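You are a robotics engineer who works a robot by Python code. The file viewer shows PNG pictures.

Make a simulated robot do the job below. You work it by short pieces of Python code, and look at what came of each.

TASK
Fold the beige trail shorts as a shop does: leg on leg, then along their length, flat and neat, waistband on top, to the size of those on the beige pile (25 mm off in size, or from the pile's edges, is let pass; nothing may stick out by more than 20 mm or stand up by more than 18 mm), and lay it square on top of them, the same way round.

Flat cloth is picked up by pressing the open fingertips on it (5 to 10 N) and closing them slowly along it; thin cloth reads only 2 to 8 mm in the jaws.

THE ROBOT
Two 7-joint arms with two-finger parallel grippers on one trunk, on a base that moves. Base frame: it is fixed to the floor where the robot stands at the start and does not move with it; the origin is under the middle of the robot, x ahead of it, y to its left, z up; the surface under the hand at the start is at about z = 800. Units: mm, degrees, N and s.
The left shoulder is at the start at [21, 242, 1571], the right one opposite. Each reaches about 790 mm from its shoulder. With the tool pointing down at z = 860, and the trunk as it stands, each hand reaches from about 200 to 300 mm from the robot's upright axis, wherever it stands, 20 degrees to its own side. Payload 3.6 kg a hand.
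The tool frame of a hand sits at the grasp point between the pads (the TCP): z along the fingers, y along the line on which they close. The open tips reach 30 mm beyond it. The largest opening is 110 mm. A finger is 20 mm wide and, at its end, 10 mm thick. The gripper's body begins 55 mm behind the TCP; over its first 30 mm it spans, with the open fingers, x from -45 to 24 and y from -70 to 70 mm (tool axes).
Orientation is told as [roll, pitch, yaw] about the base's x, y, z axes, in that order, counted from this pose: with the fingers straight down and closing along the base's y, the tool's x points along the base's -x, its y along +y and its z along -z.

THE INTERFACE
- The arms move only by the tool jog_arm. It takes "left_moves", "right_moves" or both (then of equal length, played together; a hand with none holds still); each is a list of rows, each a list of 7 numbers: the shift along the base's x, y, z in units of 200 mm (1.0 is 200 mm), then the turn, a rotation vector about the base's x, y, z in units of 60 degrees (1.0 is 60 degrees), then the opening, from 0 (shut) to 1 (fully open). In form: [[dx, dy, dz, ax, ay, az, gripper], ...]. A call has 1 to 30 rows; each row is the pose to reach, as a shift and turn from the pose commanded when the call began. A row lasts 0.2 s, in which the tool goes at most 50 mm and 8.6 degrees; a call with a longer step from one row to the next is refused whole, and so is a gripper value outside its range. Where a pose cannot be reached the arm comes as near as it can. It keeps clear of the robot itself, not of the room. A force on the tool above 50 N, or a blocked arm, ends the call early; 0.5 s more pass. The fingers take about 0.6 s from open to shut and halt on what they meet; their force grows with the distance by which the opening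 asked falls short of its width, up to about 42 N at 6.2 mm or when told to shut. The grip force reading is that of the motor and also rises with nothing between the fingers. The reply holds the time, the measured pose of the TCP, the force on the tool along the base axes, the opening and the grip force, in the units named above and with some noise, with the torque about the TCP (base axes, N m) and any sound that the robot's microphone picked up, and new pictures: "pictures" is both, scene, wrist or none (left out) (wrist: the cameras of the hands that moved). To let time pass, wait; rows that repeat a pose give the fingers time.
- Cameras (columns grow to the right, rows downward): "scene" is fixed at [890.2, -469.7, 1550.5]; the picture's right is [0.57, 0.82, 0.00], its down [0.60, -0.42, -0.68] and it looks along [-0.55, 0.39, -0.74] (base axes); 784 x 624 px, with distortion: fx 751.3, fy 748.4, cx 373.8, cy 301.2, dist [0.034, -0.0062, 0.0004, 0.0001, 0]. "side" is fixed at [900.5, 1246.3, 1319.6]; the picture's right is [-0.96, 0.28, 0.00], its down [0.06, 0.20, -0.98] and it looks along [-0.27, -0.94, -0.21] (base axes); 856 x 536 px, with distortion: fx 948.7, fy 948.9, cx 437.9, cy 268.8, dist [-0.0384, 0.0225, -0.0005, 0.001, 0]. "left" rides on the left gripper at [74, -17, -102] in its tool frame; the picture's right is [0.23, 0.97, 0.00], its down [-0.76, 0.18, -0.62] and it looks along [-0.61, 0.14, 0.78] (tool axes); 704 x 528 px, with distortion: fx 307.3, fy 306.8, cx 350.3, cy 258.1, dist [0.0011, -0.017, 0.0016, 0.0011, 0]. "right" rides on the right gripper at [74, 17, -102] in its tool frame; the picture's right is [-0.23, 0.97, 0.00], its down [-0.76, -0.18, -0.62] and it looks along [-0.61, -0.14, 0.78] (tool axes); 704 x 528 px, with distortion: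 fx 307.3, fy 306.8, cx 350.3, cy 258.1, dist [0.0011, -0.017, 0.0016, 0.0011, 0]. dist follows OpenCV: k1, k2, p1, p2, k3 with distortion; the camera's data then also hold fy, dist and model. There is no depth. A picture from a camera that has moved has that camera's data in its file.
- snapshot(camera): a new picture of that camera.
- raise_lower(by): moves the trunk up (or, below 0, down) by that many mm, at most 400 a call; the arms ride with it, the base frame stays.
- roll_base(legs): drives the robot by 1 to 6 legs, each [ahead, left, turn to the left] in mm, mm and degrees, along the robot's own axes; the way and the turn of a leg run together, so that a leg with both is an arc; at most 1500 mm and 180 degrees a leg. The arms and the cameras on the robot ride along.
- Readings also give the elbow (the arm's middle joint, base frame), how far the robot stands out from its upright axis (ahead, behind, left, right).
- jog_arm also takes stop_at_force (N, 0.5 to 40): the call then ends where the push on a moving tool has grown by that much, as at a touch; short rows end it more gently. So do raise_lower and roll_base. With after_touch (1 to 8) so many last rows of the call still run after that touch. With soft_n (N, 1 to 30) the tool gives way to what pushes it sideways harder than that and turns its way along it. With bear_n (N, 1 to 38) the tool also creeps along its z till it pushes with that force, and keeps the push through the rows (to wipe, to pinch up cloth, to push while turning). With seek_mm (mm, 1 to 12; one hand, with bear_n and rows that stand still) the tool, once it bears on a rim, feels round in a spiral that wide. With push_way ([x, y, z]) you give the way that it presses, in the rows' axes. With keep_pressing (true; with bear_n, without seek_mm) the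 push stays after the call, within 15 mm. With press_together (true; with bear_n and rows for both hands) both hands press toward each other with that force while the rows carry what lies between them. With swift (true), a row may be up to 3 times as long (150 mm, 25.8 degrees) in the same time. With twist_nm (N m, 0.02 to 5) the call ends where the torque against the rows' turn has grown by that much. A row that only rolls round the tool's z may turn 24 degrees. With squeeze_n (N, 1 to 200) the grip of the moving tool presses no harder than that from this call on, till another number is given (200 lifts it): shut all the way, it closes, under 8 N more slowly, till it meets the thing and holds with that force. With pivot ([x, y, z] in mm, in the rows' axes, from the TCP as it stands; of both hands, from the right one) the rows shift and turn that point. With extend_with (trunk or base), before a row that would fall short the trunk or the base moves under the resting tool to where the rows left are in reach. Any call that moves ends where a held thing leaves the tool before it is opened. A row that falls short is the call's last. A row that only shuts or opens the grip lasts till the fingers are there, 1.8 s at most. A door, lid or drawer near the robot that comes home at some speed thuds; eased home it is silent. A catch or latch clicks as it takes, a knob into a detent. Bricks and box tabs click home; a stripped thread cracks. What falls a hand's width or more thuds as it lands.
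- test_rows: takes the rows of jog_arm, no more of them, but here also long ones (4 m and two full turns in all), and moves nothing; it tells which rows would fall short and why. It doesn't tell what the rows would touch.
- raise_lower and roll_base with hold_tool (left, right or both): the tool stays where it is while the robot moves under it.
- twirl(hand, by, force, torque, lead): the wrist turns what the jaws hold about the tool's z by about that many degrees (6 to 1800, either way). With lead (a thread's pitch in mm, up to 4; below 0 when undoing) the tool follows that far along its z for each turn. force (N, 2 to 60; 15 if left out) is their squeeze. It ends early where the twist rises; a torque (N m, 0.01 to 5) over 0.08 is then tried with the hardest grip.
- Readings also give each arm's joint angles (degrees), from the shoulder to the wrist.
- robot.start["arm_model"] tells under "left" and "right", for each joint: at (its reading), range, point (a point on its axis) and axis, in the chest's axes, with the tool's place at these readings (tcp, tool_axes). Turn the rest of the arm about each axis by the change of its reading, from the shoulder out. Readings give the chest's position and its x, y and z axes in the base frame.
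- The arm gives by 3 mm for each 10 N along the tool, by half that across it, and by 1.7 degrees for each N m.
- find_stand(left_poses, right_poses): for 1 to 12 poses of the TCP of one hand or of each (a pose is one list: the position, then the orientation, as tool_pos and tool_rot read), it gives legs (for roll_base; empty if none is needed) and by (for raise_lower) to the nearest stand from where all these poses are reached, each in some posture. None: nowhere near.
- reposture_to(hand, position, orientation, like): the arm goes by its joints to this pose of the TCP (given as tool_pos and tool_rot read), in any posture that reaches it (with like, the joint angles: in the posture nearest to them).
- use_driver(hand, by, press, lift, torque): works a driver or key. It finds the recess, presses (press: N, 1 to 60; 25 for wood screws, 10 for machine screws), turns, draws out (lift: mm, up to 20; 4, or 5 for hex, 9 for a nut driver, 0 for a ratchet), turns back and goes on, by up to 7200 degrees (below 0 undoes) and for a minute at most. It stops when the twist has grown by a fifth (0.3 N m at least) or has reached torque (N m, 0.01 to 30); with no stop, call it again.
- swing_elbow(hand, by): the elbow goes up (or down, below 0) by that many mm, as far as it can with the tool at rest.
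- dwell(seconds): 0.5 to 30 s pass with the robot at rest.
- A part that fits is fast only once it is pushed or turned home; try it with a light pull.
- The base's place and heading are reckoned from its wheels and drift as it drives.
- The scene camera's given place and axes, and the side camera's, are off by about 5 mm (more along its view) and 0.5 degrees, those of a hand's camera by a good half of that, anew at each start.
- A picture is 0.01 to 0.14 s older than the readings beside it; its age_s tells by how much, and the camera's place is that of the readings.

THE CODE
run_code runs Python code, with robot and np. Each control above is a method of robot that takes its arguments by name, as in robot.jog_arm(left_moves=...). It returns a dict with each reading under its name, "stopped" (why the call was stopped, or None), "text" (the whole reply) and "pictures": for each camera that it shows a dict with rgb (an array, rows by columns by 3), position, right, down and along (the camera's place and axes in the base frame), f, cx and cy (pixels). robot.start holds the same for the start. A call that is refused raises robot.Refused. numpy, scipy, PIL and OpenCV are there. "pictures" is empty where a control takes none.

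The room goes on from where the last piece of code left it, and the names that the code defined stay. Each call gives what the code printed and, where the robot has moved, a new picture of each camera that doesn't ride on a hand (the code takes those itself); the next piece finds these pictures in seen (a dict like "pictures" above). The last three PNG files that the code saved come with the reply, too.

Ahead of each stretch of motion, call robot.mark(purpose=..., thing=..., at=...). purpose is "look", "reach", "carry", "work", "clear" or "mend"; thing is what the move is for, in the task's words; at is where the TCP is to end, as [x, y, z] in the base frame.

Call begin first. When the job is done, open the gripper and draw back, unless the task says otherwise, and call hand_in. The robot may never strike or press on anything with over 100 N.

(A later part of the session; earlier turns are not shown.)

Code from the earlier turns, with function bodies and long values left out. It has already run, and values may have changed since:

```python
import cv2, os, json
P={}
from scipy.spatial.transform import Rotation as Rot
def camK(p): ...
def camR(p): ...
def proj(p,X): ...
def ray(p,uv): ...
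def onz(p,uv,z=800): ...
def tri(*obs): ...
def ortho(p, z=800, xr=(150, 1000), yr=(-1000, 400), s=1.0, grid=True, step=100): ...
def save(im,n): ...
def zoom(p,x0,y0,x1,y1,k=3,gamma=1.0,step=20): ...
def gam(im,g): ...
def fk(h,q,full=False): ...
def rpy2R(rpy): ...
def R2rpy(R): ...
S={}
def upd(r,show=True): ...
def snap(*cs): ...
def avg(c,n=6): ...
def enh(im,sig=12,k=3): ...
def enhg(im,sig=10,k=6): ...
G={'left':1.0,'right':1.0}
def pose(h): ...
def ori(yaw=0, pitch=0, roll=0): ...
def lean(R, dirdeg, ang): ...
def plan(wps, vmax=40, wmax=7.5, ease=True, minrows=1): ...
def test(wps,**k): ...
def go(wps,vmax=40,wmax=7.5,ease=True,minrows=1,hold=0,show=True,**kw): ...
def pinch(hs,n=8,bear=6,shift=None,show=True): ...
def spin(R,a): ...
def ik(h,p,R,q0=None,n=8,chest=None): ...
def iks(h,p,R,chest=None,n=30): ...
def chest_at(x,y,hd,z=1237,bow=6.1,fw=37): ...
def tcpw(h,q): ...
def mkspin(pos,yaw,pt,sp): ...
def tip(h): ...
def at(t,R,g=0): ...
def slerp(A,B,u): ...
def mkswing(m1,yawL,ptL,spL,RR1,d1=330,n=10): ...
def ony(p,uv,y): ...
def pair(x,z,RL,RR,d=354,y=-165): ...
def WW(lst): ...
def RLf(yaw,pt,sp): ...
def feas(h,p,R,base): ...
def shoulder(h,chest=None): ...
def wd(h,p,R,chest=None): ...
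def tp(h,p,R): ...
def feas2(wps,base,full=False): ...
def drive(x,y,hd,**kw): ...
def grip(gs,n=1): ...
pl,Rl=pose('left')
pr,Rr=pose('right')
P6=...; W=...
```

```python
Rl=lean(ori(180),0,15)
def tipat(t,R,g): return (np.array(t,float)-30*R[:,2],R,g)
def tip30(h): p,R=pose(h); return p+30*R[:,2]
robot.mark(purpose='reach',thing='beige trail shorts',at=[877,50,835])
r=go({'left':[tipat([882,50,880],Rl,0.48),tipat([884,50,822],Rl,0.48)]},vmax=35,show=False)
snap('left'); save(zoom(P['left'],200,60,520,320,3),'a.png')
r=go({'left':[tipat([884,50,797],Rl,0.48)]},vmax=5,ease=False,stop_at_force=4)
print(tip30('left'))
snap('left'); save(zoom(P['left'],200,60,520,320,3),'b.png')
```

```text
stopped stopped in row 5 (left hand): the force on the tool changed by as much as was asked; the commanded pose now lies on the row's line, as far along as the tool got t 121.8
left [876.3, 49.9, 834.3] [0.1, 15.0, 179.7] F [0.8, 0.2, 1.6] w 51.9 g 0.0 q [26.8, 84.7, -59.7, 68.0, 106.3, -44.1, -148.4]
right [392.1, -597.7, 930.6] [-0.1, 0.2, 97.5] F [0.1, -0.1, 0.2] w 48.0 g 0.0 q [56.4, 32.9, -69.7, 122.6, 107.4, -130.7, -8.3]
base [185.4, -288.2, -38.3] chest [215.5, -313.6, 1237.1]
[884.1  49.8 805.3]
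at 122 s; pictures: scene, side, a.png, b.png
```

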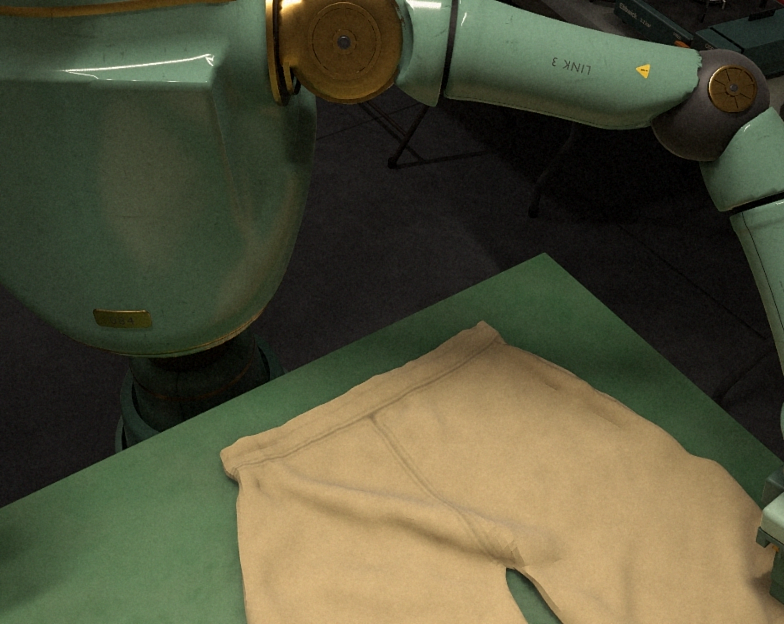

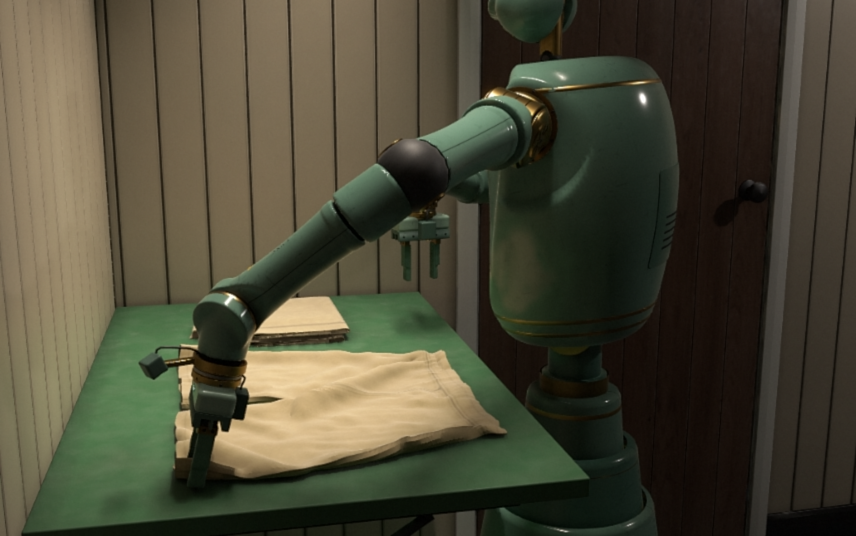

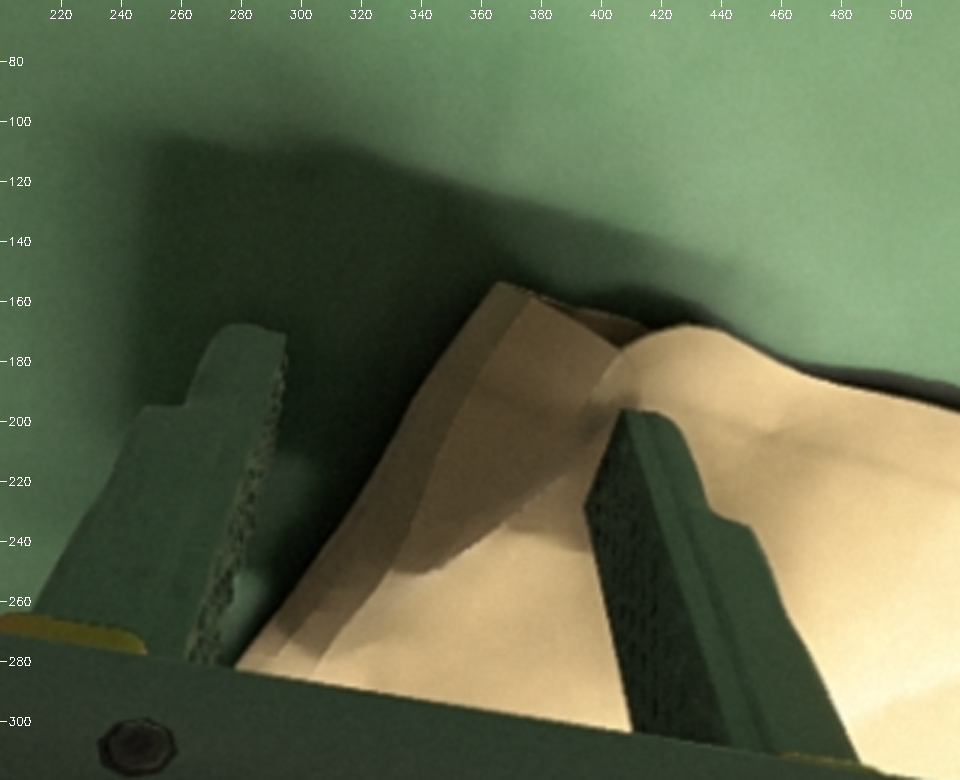

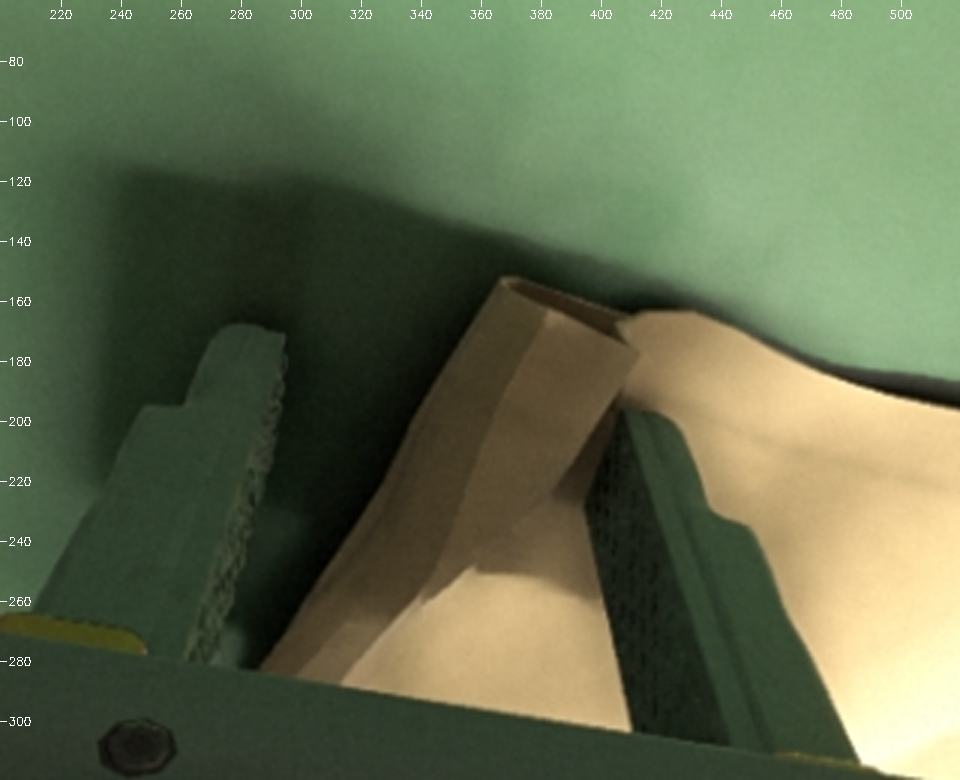

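```python
def pinch(hs,steps=(0.6,0.25,0),bear=5,show=True):
    args={h+'_moves':[[0,0,0,0,0,0,G[h]*s] for s in steps]+[[0,0,0,0,0,0,0]] for h in hs}
    for h in hs: G[h]=0.0
    return upd(robot.jog_arm(**args,bear_n=bear,pictures='none'),show)
r=pinch(['left'])
snap('left'); save(zoom(P['left'],200,60,520,320,3),'a.png')
if r['left_width']>1.5:
    robot.mark(purpose='work',thing='beige trail shorts',at=[874,90,840])
    R2=lean(lean(ori(180),-90,25),0,15)
    r=go({'left':[tipat([884,60,825],slerp(Rl,R2,0.4),0),tipat([883,78,816],R2,0)]},vmax=10,wmax=5)
    snap('left'); save(cv2.resize(P['left']['rgb'][:350],None,fx=2,fy=2),'b.png')
```

```text
stopped None t 129.1
left [876.6, 50.5, 833.8] [0.1, 15.0, 179.8] F [0.6, 1.0, 5.3] w 4.2 g 10.7 q [26.7, 84.5, -59.5, 67.5, 106.6, -44.2, -148.7]
right [391.9, -597.8, 930.7] [-0.1, 0.2, 97.5] F [0.1, 0.0, 0.1] w 48.0 g 0.1 q [56.4, 32.9, -69.7, 122.6, 107.4, -130.7, -8.3]
base [185.4, -288.2, -38.3] chest [215.2, -313.5, 1237.1]
stopped None t 132.0
left [875.7, 80.4, 847.5] [20.1, 14.8, 180.0] F [0.8, -0.3, 0.1] w 3.0 g 6.1 q [3.3, 55.0, 31.9, 47.8, 96.8, -90.5, -172.9]
right [392.2, -597.7, 930.7] [-0.1, 0.2, 97.5] F [0.2, 0.1, 0.2] w 48.0 g 0.0 q [56.4, 32.9, -69.7, 122.6, 107.4, -130.8, -8.3]
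base [185.4, -288.2, -38.3] chest [215.6, -313.3, 1237.2]
at 132 s; pictures: scene, side, a.png, b.png
```

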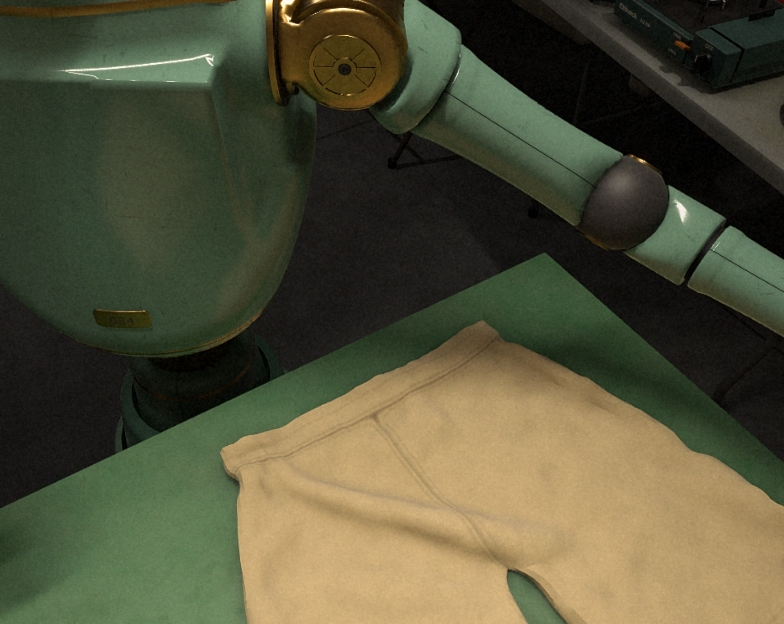

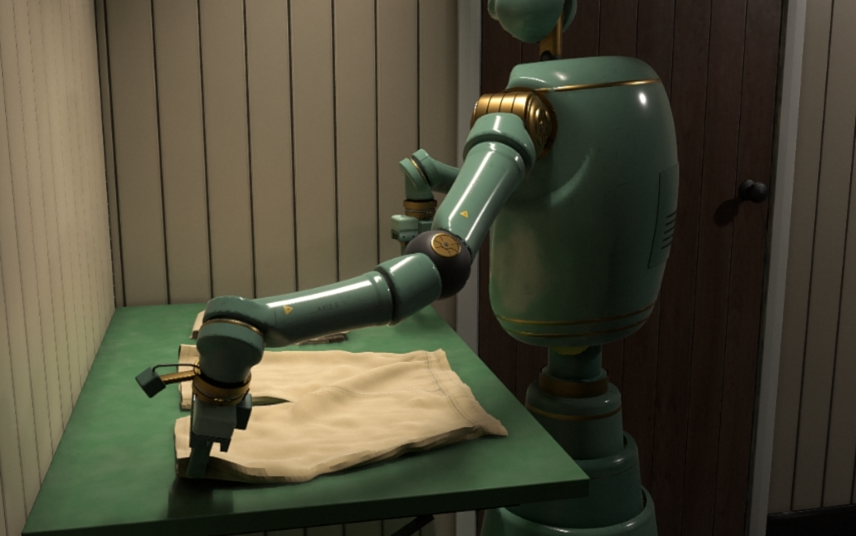

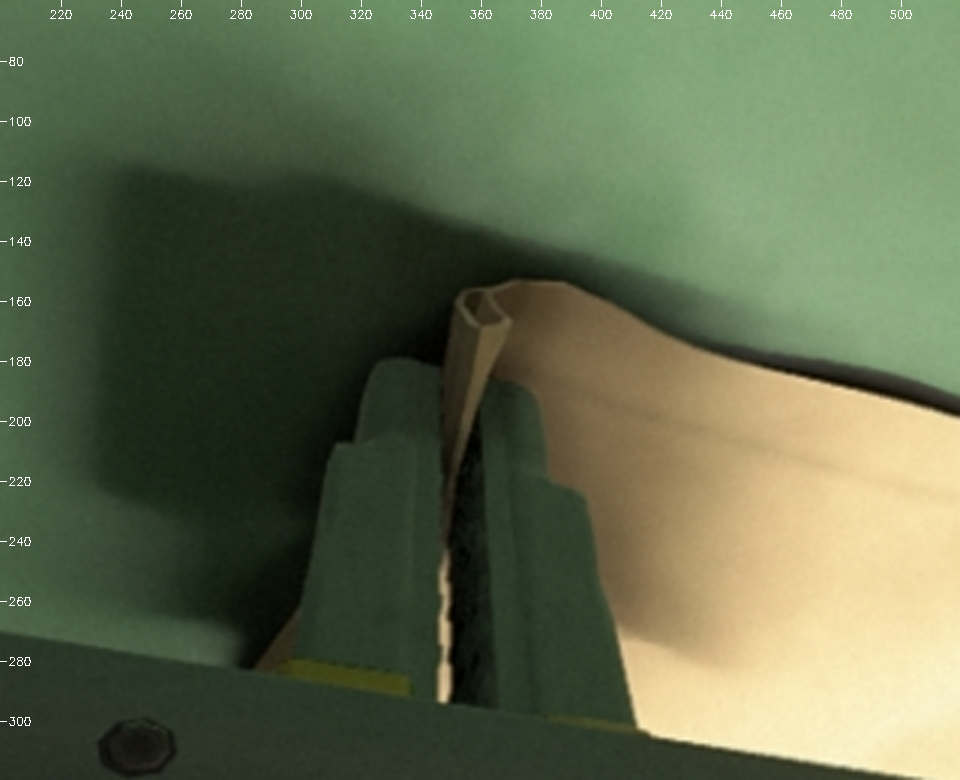

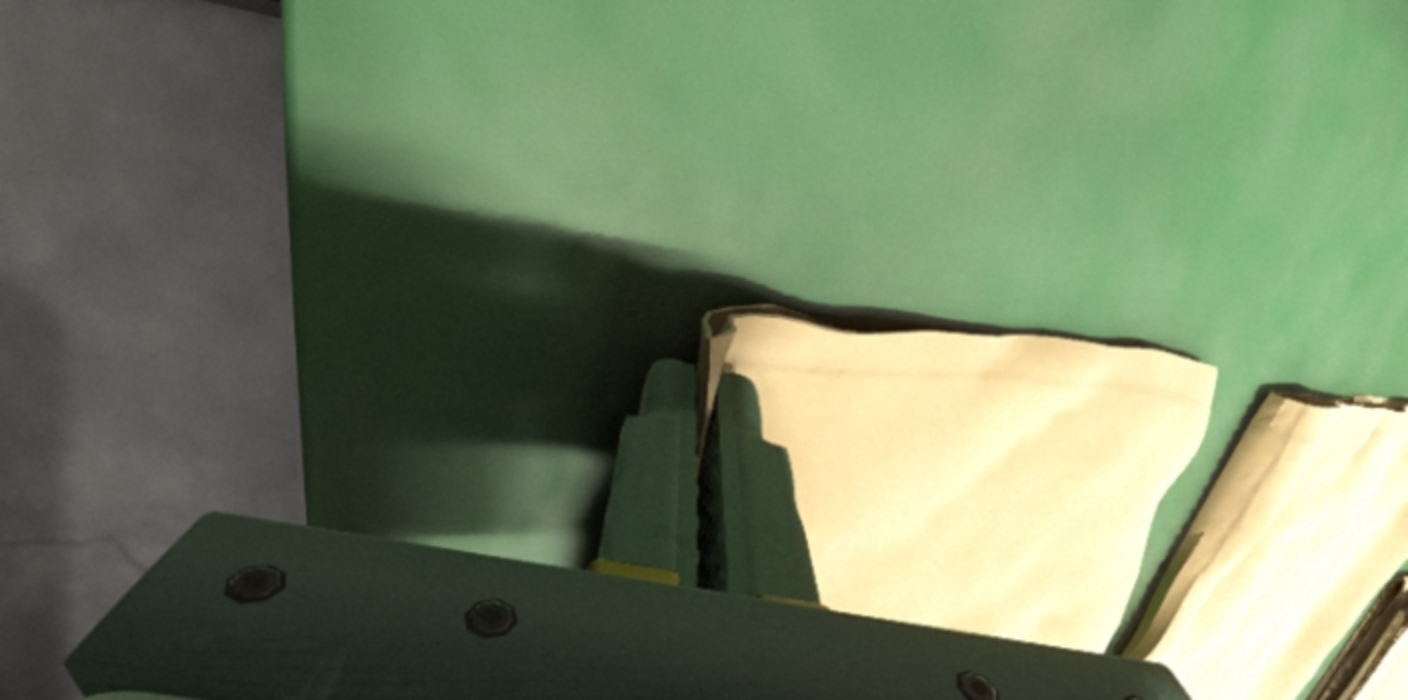

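```python
pl,Rl=pose('left')
R3=lean(ori(180),0,20)
W={'left':[(pl+[-4,4,45],slerp(Rl,R3,0.5),0.5),([850,20,960],R3,0.5),([850,-170,1040],R3,0.5)]}
G['left']=0.5
t=test(W,vmax=35)['text']; G['left']=0
if 'every row' in t:
    robot.mark(purpose='clear',thing='beige trail shorts',at=[850,20,960])
    grip({'left':0.5})
    r=go(W,vmax=35)
    avg('left',5); avg('side',5); avg('scene',5); P7=dict(P)
    save(cv2.resize(P['left']['rgb'][:350],None,fx=2,fy=2),'a.png')
    save(np.hstack([enh(ortho(P['left'],z=808,xr=(350,1050),yr=(-560,220),s=1.1),k=2),ortho(P['scene'],z=808,xr=(350,1050),yr=(-560,220),s=1.1)]),'b.png')
    z=zoom(P['side'],160,330,520,495,4,gamma=0.8); save(cv2.addWeighted(z,0.75,enhg(z,14,5),0.25,0),'c.png')
```

```text
12 rows: every row is in reach
stopped None t 135.5
left [849.4, -169.8, 1040.4] [-0.2, 19.9, -179.8] F [0.1, 0.1, 0.3] w 54.9 g 0.0 q [-25.6, 105.3, 18.6, 106.6, 101.0, -76.0, -91.4]
right [392.3, -597.7, 930.6] [-0.1, 0.2, 97.5] F [0.3, -0.1, 0.1] w 48.0 g 0.0 q [56.4, 32.9, -69.7, 122.6, 107.4, -130.8, -8.3]
base [185.4, -288.2, -38.3] chest [215.9, -313.6, 1237.0]
at 135 s; pictures: scene, side, a.png, b.png, c.png
```

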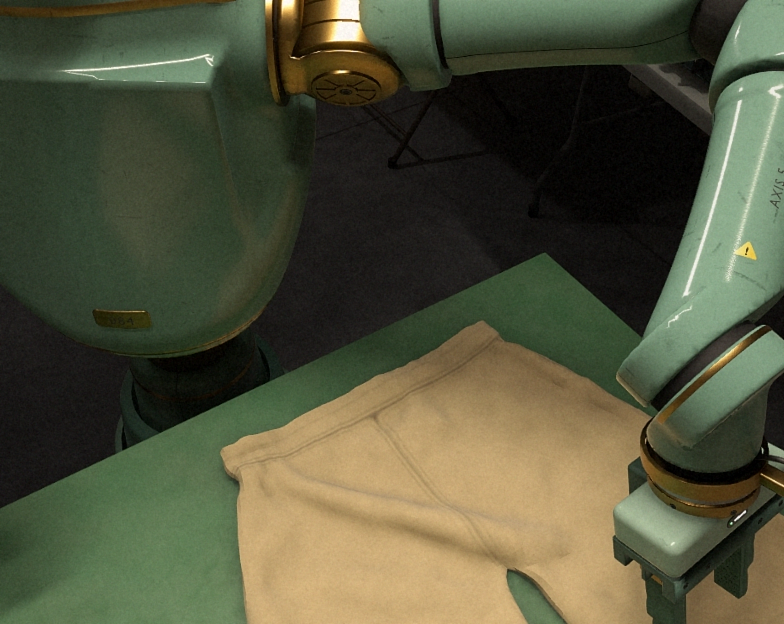

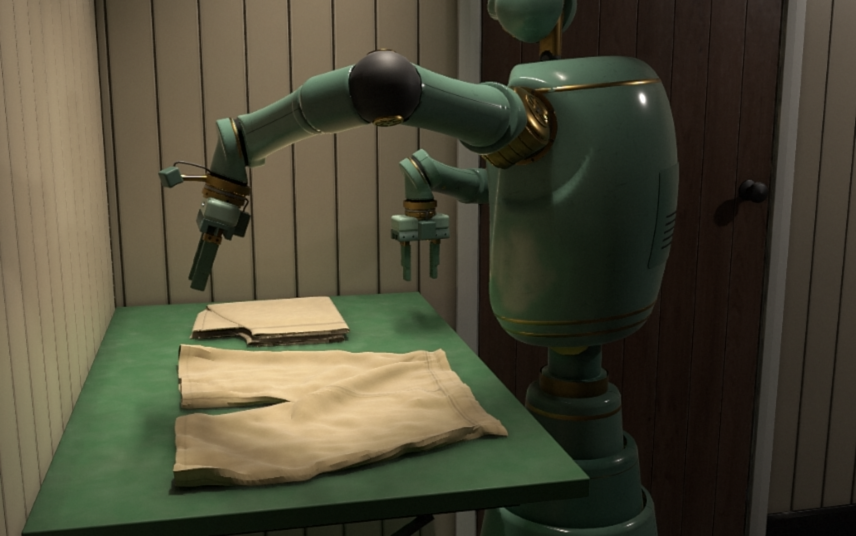

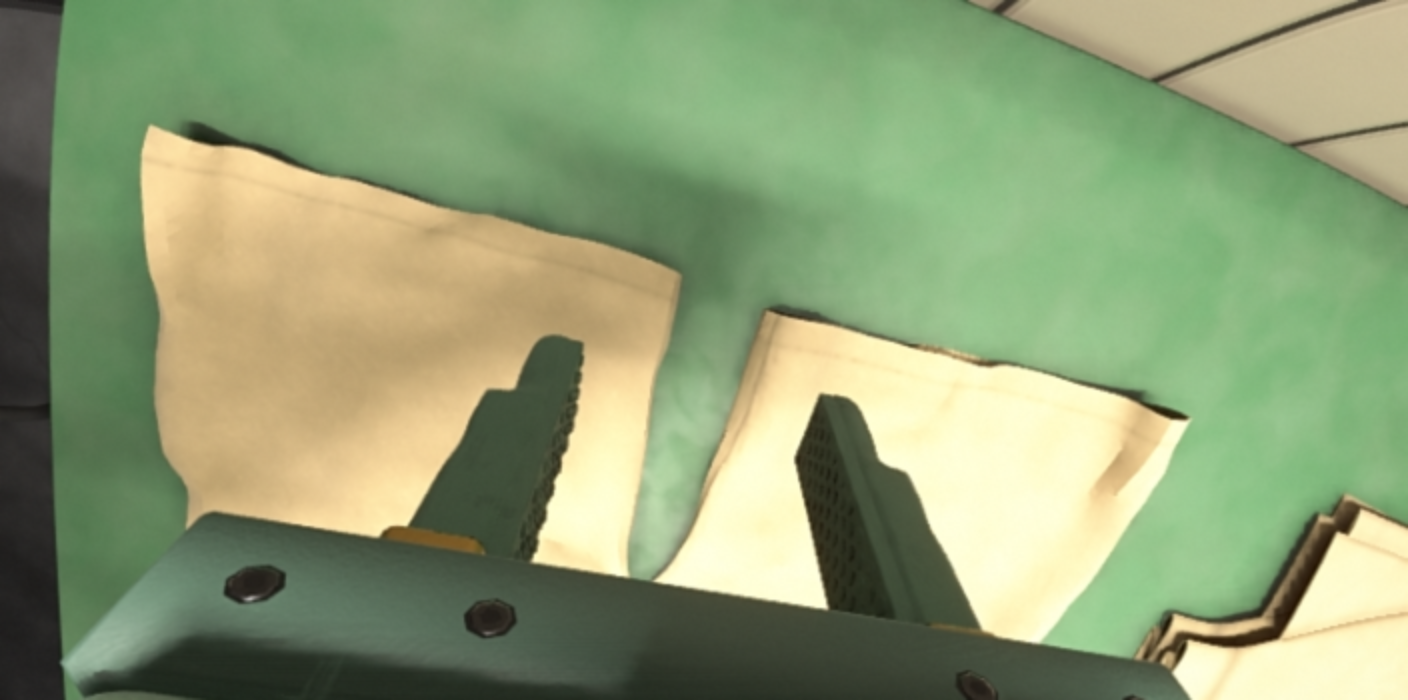

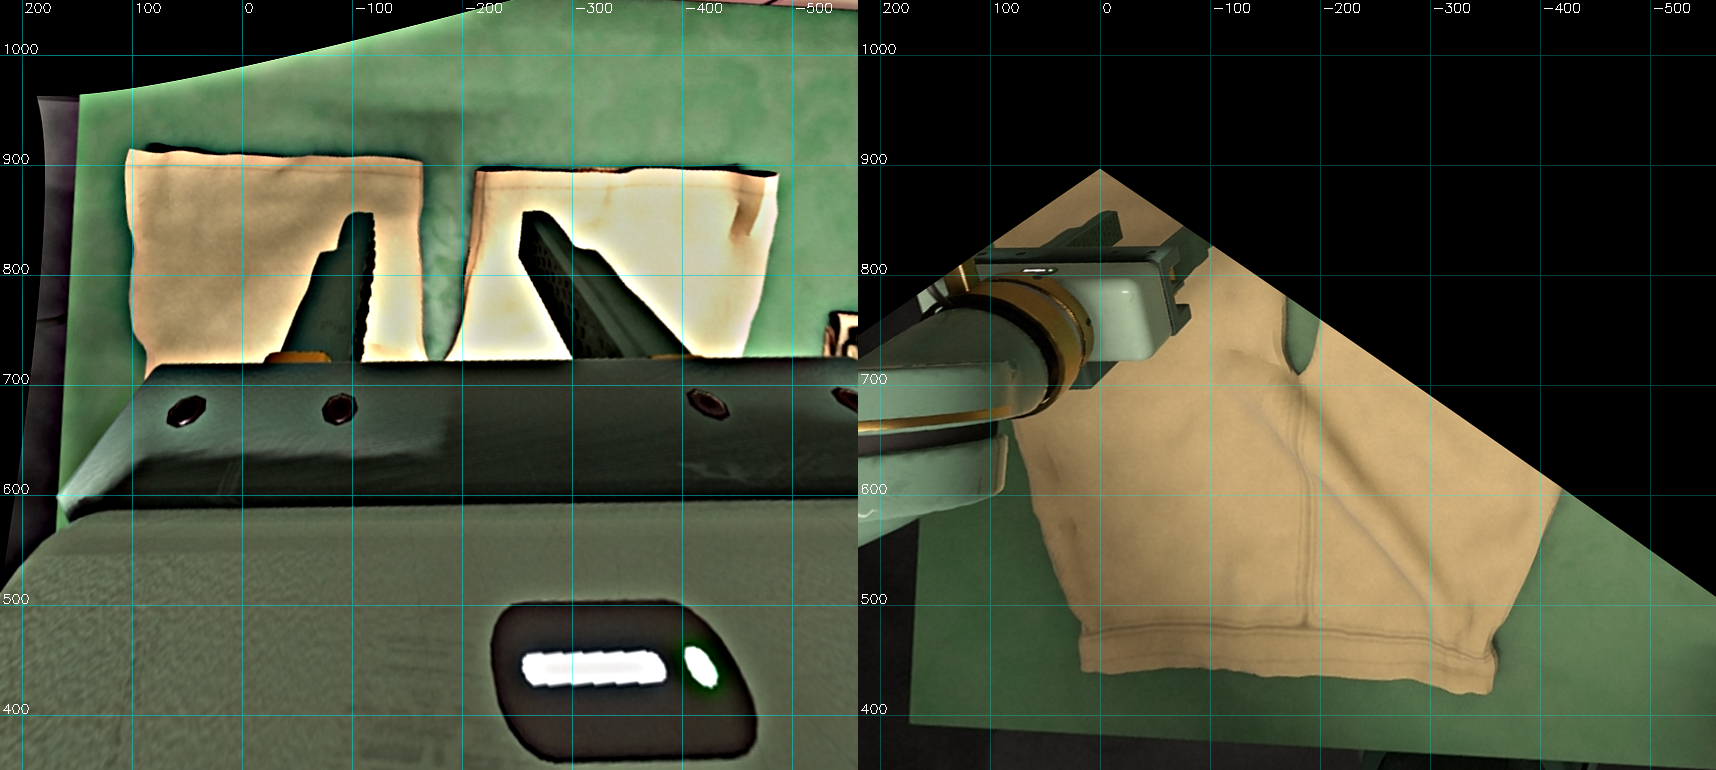

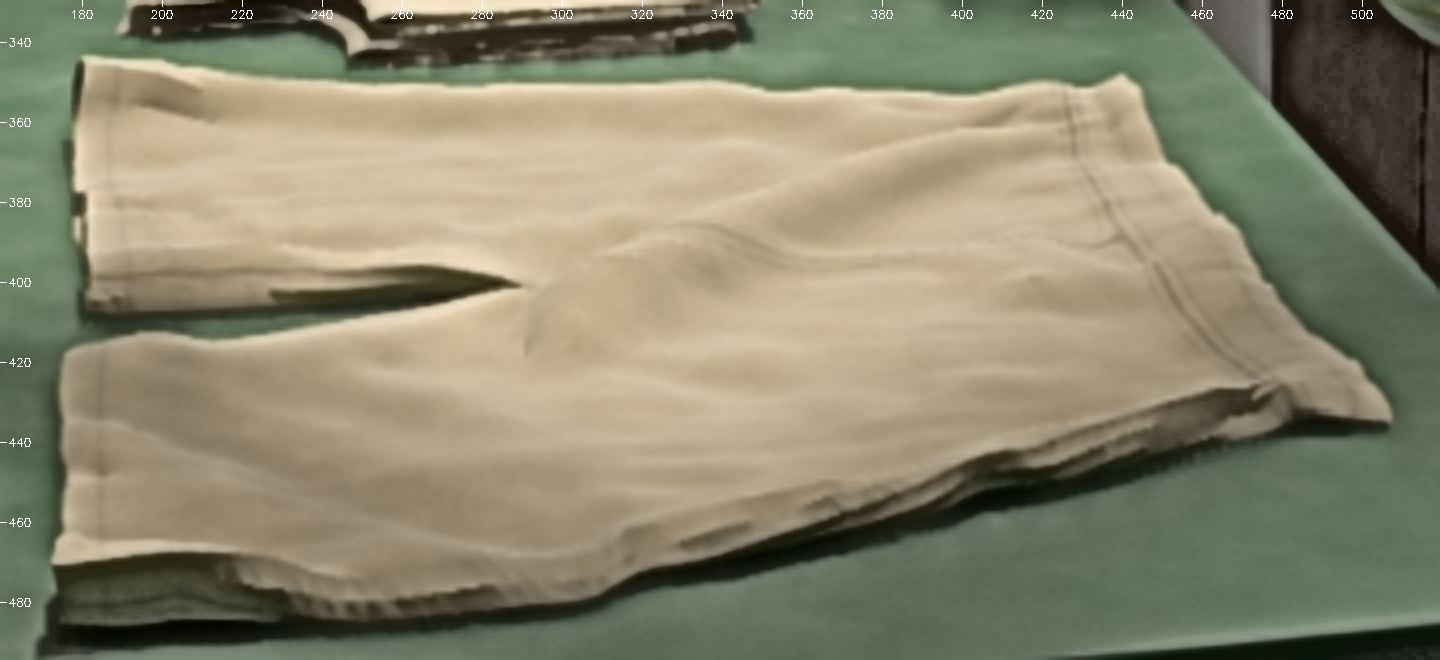

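```python
print(S['stands out'])
print('Rhem',tri((P7['left'],(594,209)),(P6['left'],(703,238))),'Lhem',onz(P7['left'],[(75,63)],826))
RL=lean(ori(182),0,22); RR=ori(178)
W={'left':[tipat([866,-380,950],RL,0.48),tipat([868,-466,862],RL,0.48)],'right':[tipat([432,-430,895],ori(150),0.44),tipat([440,-358,855],RR,0.44)]}
if 'every row' in test(W)['text']:
    robot.mark(purpose='reach',thing='beige trail shorts',at=[440,-358,835])
    r=go(W)
    avg('left',4); avg('right',4); P8=dict(P)
    save(np.hstack([zoom(P['left'],200,40,520,320,2.5),zoom(P['right'],200,40,520,320,2.5)]),'a.png')
    save(np.hstack([enh(ortho(P['left'],z=818,xr=(760,940),yr=(-560,-380),s=4,step=20),k=1.5),enh(ortho(P['right'],z=810,xr=(370,550),yr=(-450,-270),s=4,step=20),k=1.5)]),'b.png')
```

```text
[480.0, 320.0, 610.0, 460.0]
Rhem (array([ 891.4, -473.4,  821.3]), [array([-0.2,  0.3]), array([ 0.2, -0.2])]) Lhem [[912.8  89.1 826. ]]
15 rows: left hand would fall short: row 11, 12, 13, 14, 15 (row 11: joint 1, 2 at its end (1 is at the shoulder); short by 28.0 mm and 0.0 degrees; another posture of the arm reaches the last pose; with extend_with the robot looks for a place from which the rows are in reach)
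at 135 s; pictures: scene, side
```

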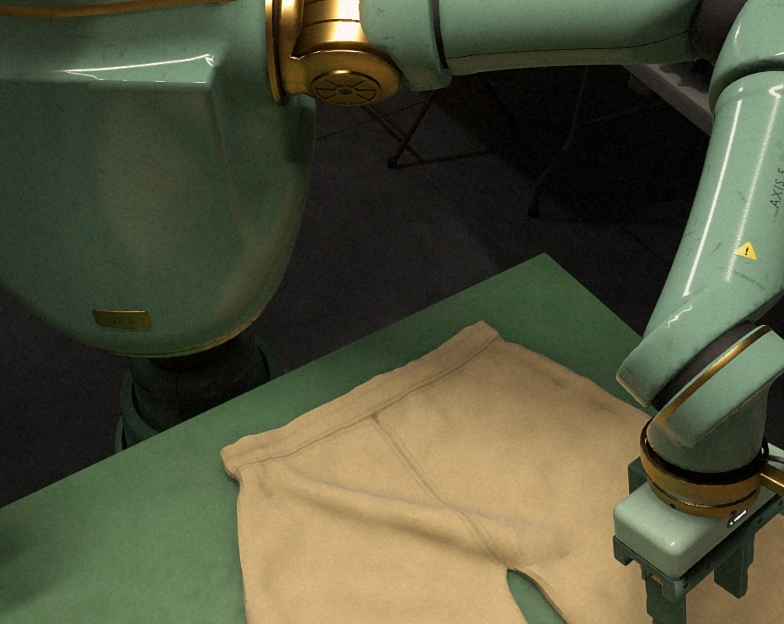

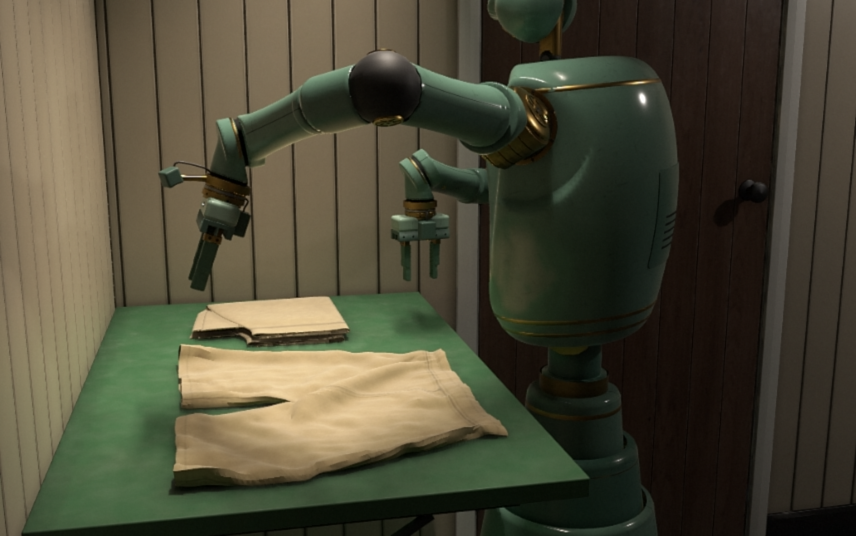

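```python
print(S['left_elbow'])
for mid in([860,-230,880],[880,-280,900],[840,-250,870],[890,-200,900]):
    W={'left':[tipat(mid,RL,0.48),tipat([868,-466,862],RL,0.48)]}
    print(mid,end=' '); test(W)
print(ik('left',*tipat([868,-466,805],RL,0)[:2],q0=[60,20,-50,50,80,-90,-100]),wd('left',*tipat([868,-466,805],RL,0)[:2]))
```

```text
[621.1, 55.2, 1298.0]
[860, -230, 880] 11 rows: left hand would fall short: row 8, 9, 10, 11 (row 8: joint 1, 2 at its end (1 is at the shoulder); short by 35.0 mm and 0.0 degrees; another posture of the arm reaches the last pose; with extend_with the robot looks for a place from which the rows are in reach)
[880, -280, 900] 11 rows: left hand would fall short: row 7, 8, 9, 10, 11 (row 7: joint 1, 2 at its end (1 is at the shoulder); short by 11.0 mm and 0.0 degrees; another posture of the arm reaches the last pose; with extend_with the robot looks for a place from which the rows are in reach)
[840, -250, 870] 12 rows: left hand would fall short: row 8, 9, 10, 11, 12 (row 8: joint 1, 2 at its end (1 is at the shoulder); short by 6.0 mm and 0.0 degrees; another posture of the arm reaches the last pose; with extend_with the robot looks for a place from which the rows are in reach)
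[890, -200, 900] 12 rows: left hand would fall short: row 8, 9, 10, 11, 12 (row 8: joint 1, 2 at its end (1 is at the shoulder); short by 4.0 mm and 0.0 degrees; another posture of the arm reaches the last pose; with extend_with the robot looks for a place from which the rows are in reach)
(0.0, array([ 61.,  20., -59.,  49.,  58., -84., -87.])) 570
at 135 s; pictures: scene, side
```

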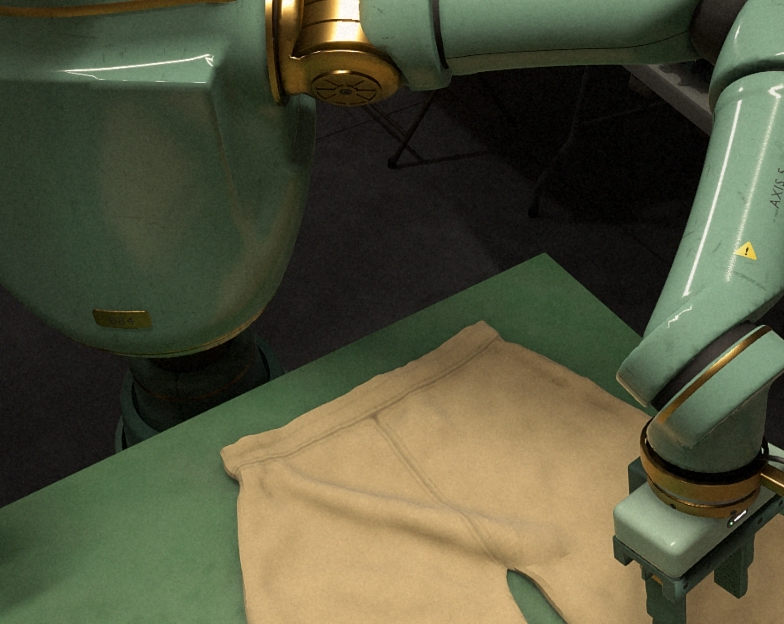

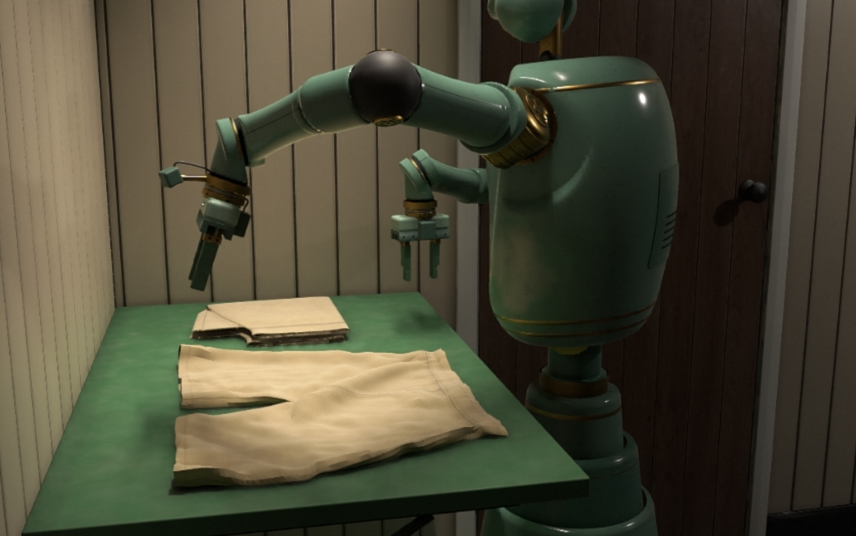

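```python
pw=tipat([866,-420,925],RL,0)[0]
e_,qg=ik('left',pw,RL,q0=[65,25,-50,60,75,-95,-85]); print(e_,qg)
q0=np.array(S['left_joint angles'])
for u in np.linspace(0,1,7): print(tcpw('left',q0+(qg-q0)*u))
robot.mark(purpose='reach',thing='beige trail shorts',at=[857,-466,835])
r=upd(robot.reposture_to(hand='left',position=pw.tolist(),orientation=R2rpy(RL).tolist(),like=qg.tolist()))
W={'left':[tipat([867,-450,890],RL,0.48),tipat([868,-466,858],RL,0.48)],'right':[tipat([432,-430,895],ori(150),0.44),tipat([440,-358,855],RR,0.44)]}
if 'every row' in test(W)['text']:
    r=go(W)
    avg('left',4); avg('right',4); P8=dict(P)
    save(np.hstack([zoom(P['left'],200,40,520,320,2.5),zoom(P['right'],200,40,520,320,2.5)]),'a.png')
    save(np.hstack([enh(ortho(P['left'],z=818,xr=(760,940),yr=(-560,-380),s=4,step=20),k=1.5),enh(ortho(P['right'],z=810,xr=(370,550),yr=(-450,-270),s=4,step=20),k=1.5)]),'b.png')
```

```text
0.0 [  63.   34.  -54.   78.   75. -110.  -74.]
[ 849.2 -169.7 1040.1]
[ 866.  -104.8 1014.9]
[865.8 -89.8 965.4]
[ 861.8 -129.5  915.8]
[ 859.  -212.3  889.6]
[ 856.3 -317.9  900.8]
[ 850.2 -426.1  952.6]
stopped None t 138.5
left [854.8, -420.0, 952.3] [0.9, 22.0, -178.0] F [0.4, 0.1, 0.2] w 54.9 g 0.1 q [62.7, 34.5, -53.4, 77.7, 74.8, -110.0, -73.9]
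right [392.3, -597.7, 930.5] [-0.1, 0.2, 97.5] F [0.2, 0.1, 0.0] w 48.0 g 0.0 q [56.2, 32.9, -69.6, 122.5, 107.3, -130.8, -8.3]
base [185.4, -288.2, -38.3] chest [215.9, -313.5, 1237.5]
15 rows: every row is in reach
stopped None t 142.2
left [856.9, -466.1, 885.7] [0.9, 21.9, -177.5] F [0.6, 0.0, 0.2] w 54.9 g 0.1 q [62.8, 23.3, -57.1, 59.1, 63.7, -95.5, -81.3]
right [439.7, -358.0, 885.1] [0.1, 0.1, 178.0] F [0.0, -0.2, 0.1] w 48.0 g 0.1 q [47.6, -6.6, -84.4, 102.2, 95.4, -137.8, -65.3]
base [185.4, -288.2, -38.3] chest [215.9, -313.7, 1237.5]
at 142 s; pictures: scene, side, a.png, b.png
```

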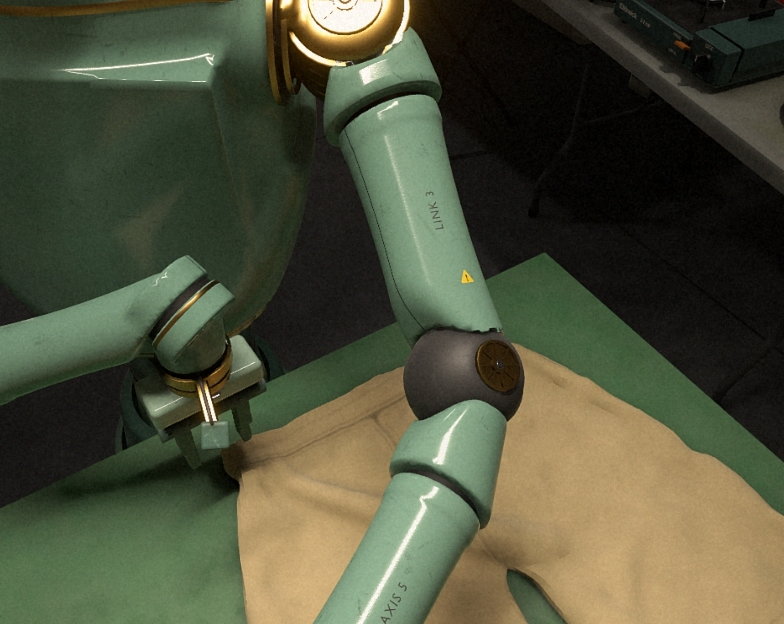

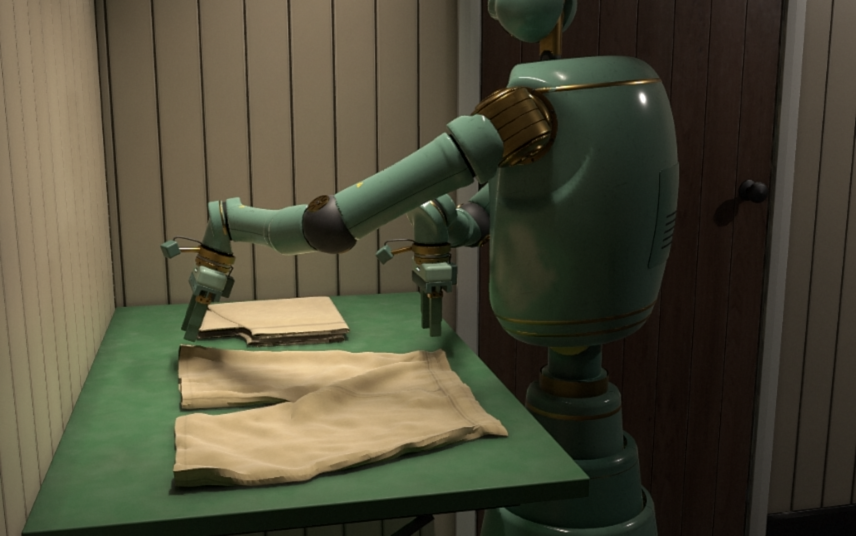

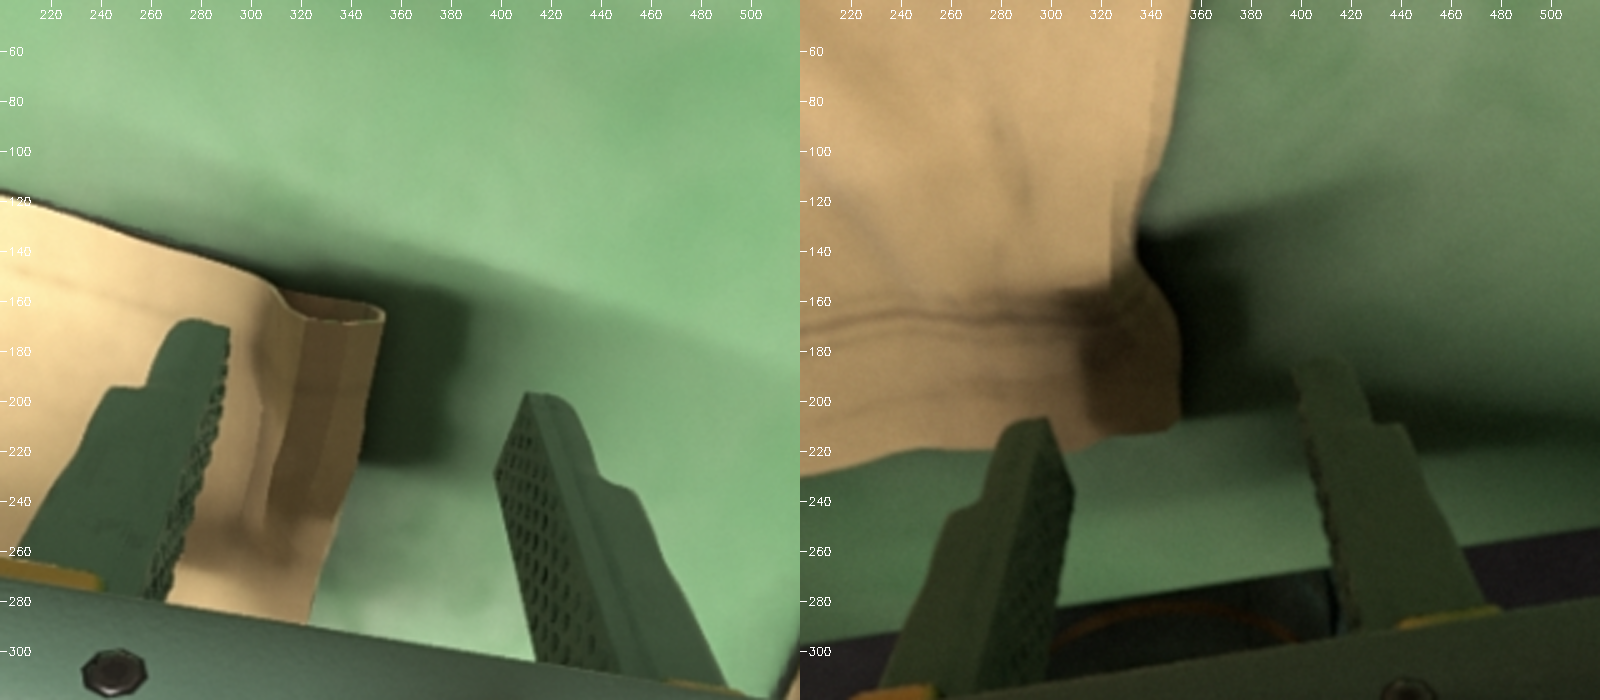

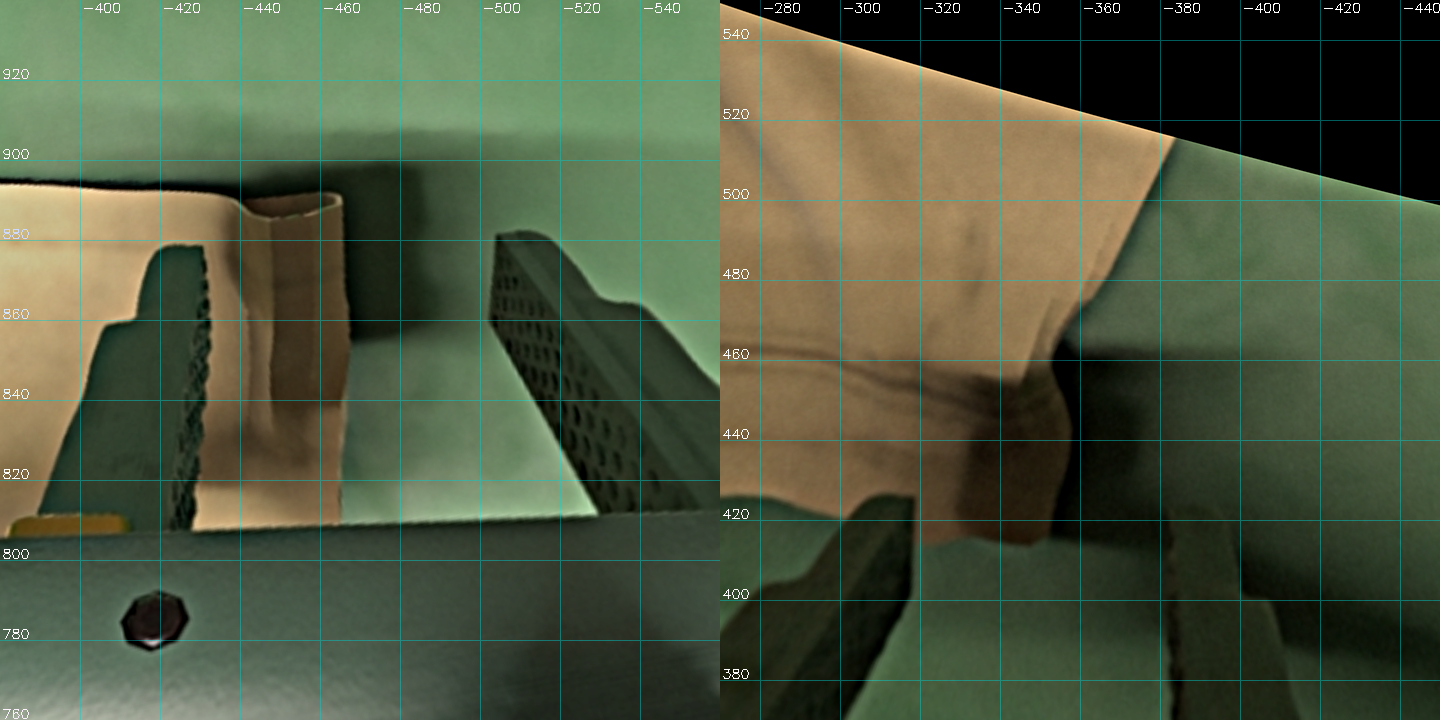

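```python
W={'left':[tipat([870,-465,815],RL,0.48)],'right':[tipat([438,-356,813],RR,0.44)]}
r=go(W,vmax=20,show=False)
W={'left':[tipat([870,-465,800],RL,0.48)],'right':[tipat([438,-356,798],RR,0.44)]}
r=go(W,vmax=5,ease=False,stop_at_force=3.5)
print(tip30('left'),tip30('right'))
r=pinch(['left','right'])
print(tip30('left'),tip30('right'))
snap('left','right')
save(np.hstack([zoom(P['left'],200,40,520,320,2.5),zoom(P['right'],200,40,520,320,2.5)]),'a.png')
```

```text
stopped stopped in row 4 (left hand): the force on the tool changed by as much as was asked; the commanded pose now lies on the row's line, as far along as the tool got t 144.5
left [859.1, -465.4, 837.4] [0.8, 21.9, -178.0] F [0.7, 0.2, 1.9] w 54.9 g 0.0 q [61.1, 20.1, -58.8, 50.0, 58.7, -85.0, -87.0]
right [437.8, -356.0, 835.0] [0.1, 0.0, 178.0] F [0.0, -0.1, 0.2] w 48.0 g 0.1 q [40.5, -5.7, -84.4, 96.7, 81.6, -130.0, -76.8]
base [185.4, -288.2, -38.3] chest [215.8, -313.7, 1236.5]
[ 870.3 -465.4  809.6] [ 437.8 -356.1  805. ]
stopped None t 155.4
left [859.3, -465.4, 837.0] [0.8, 21.8, -177.7] F [0.1, -0.4, 5.5] w 4.5 g 4.3 q [61.2, 19.8, -58.7, 49.3, 58.7, -84.9, -87.2]
right [438.4, -355.4, 835.3] [-0.2, 0.0, 178.2] F [1.4, 1.1, 5.2] w 2.7 g 42.2 q [40.6, -5.7, -84.4, 96.5, 81.4, -129.3, -77.5]
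base [185.4, -288.2, -38.3] chest [215.3, -313.3, 1236.8]
[ 870.4 -465.4  809.1] [ 438.4 -355.3  805.3]
at 155 s; pictures: scene, side, a.png
```

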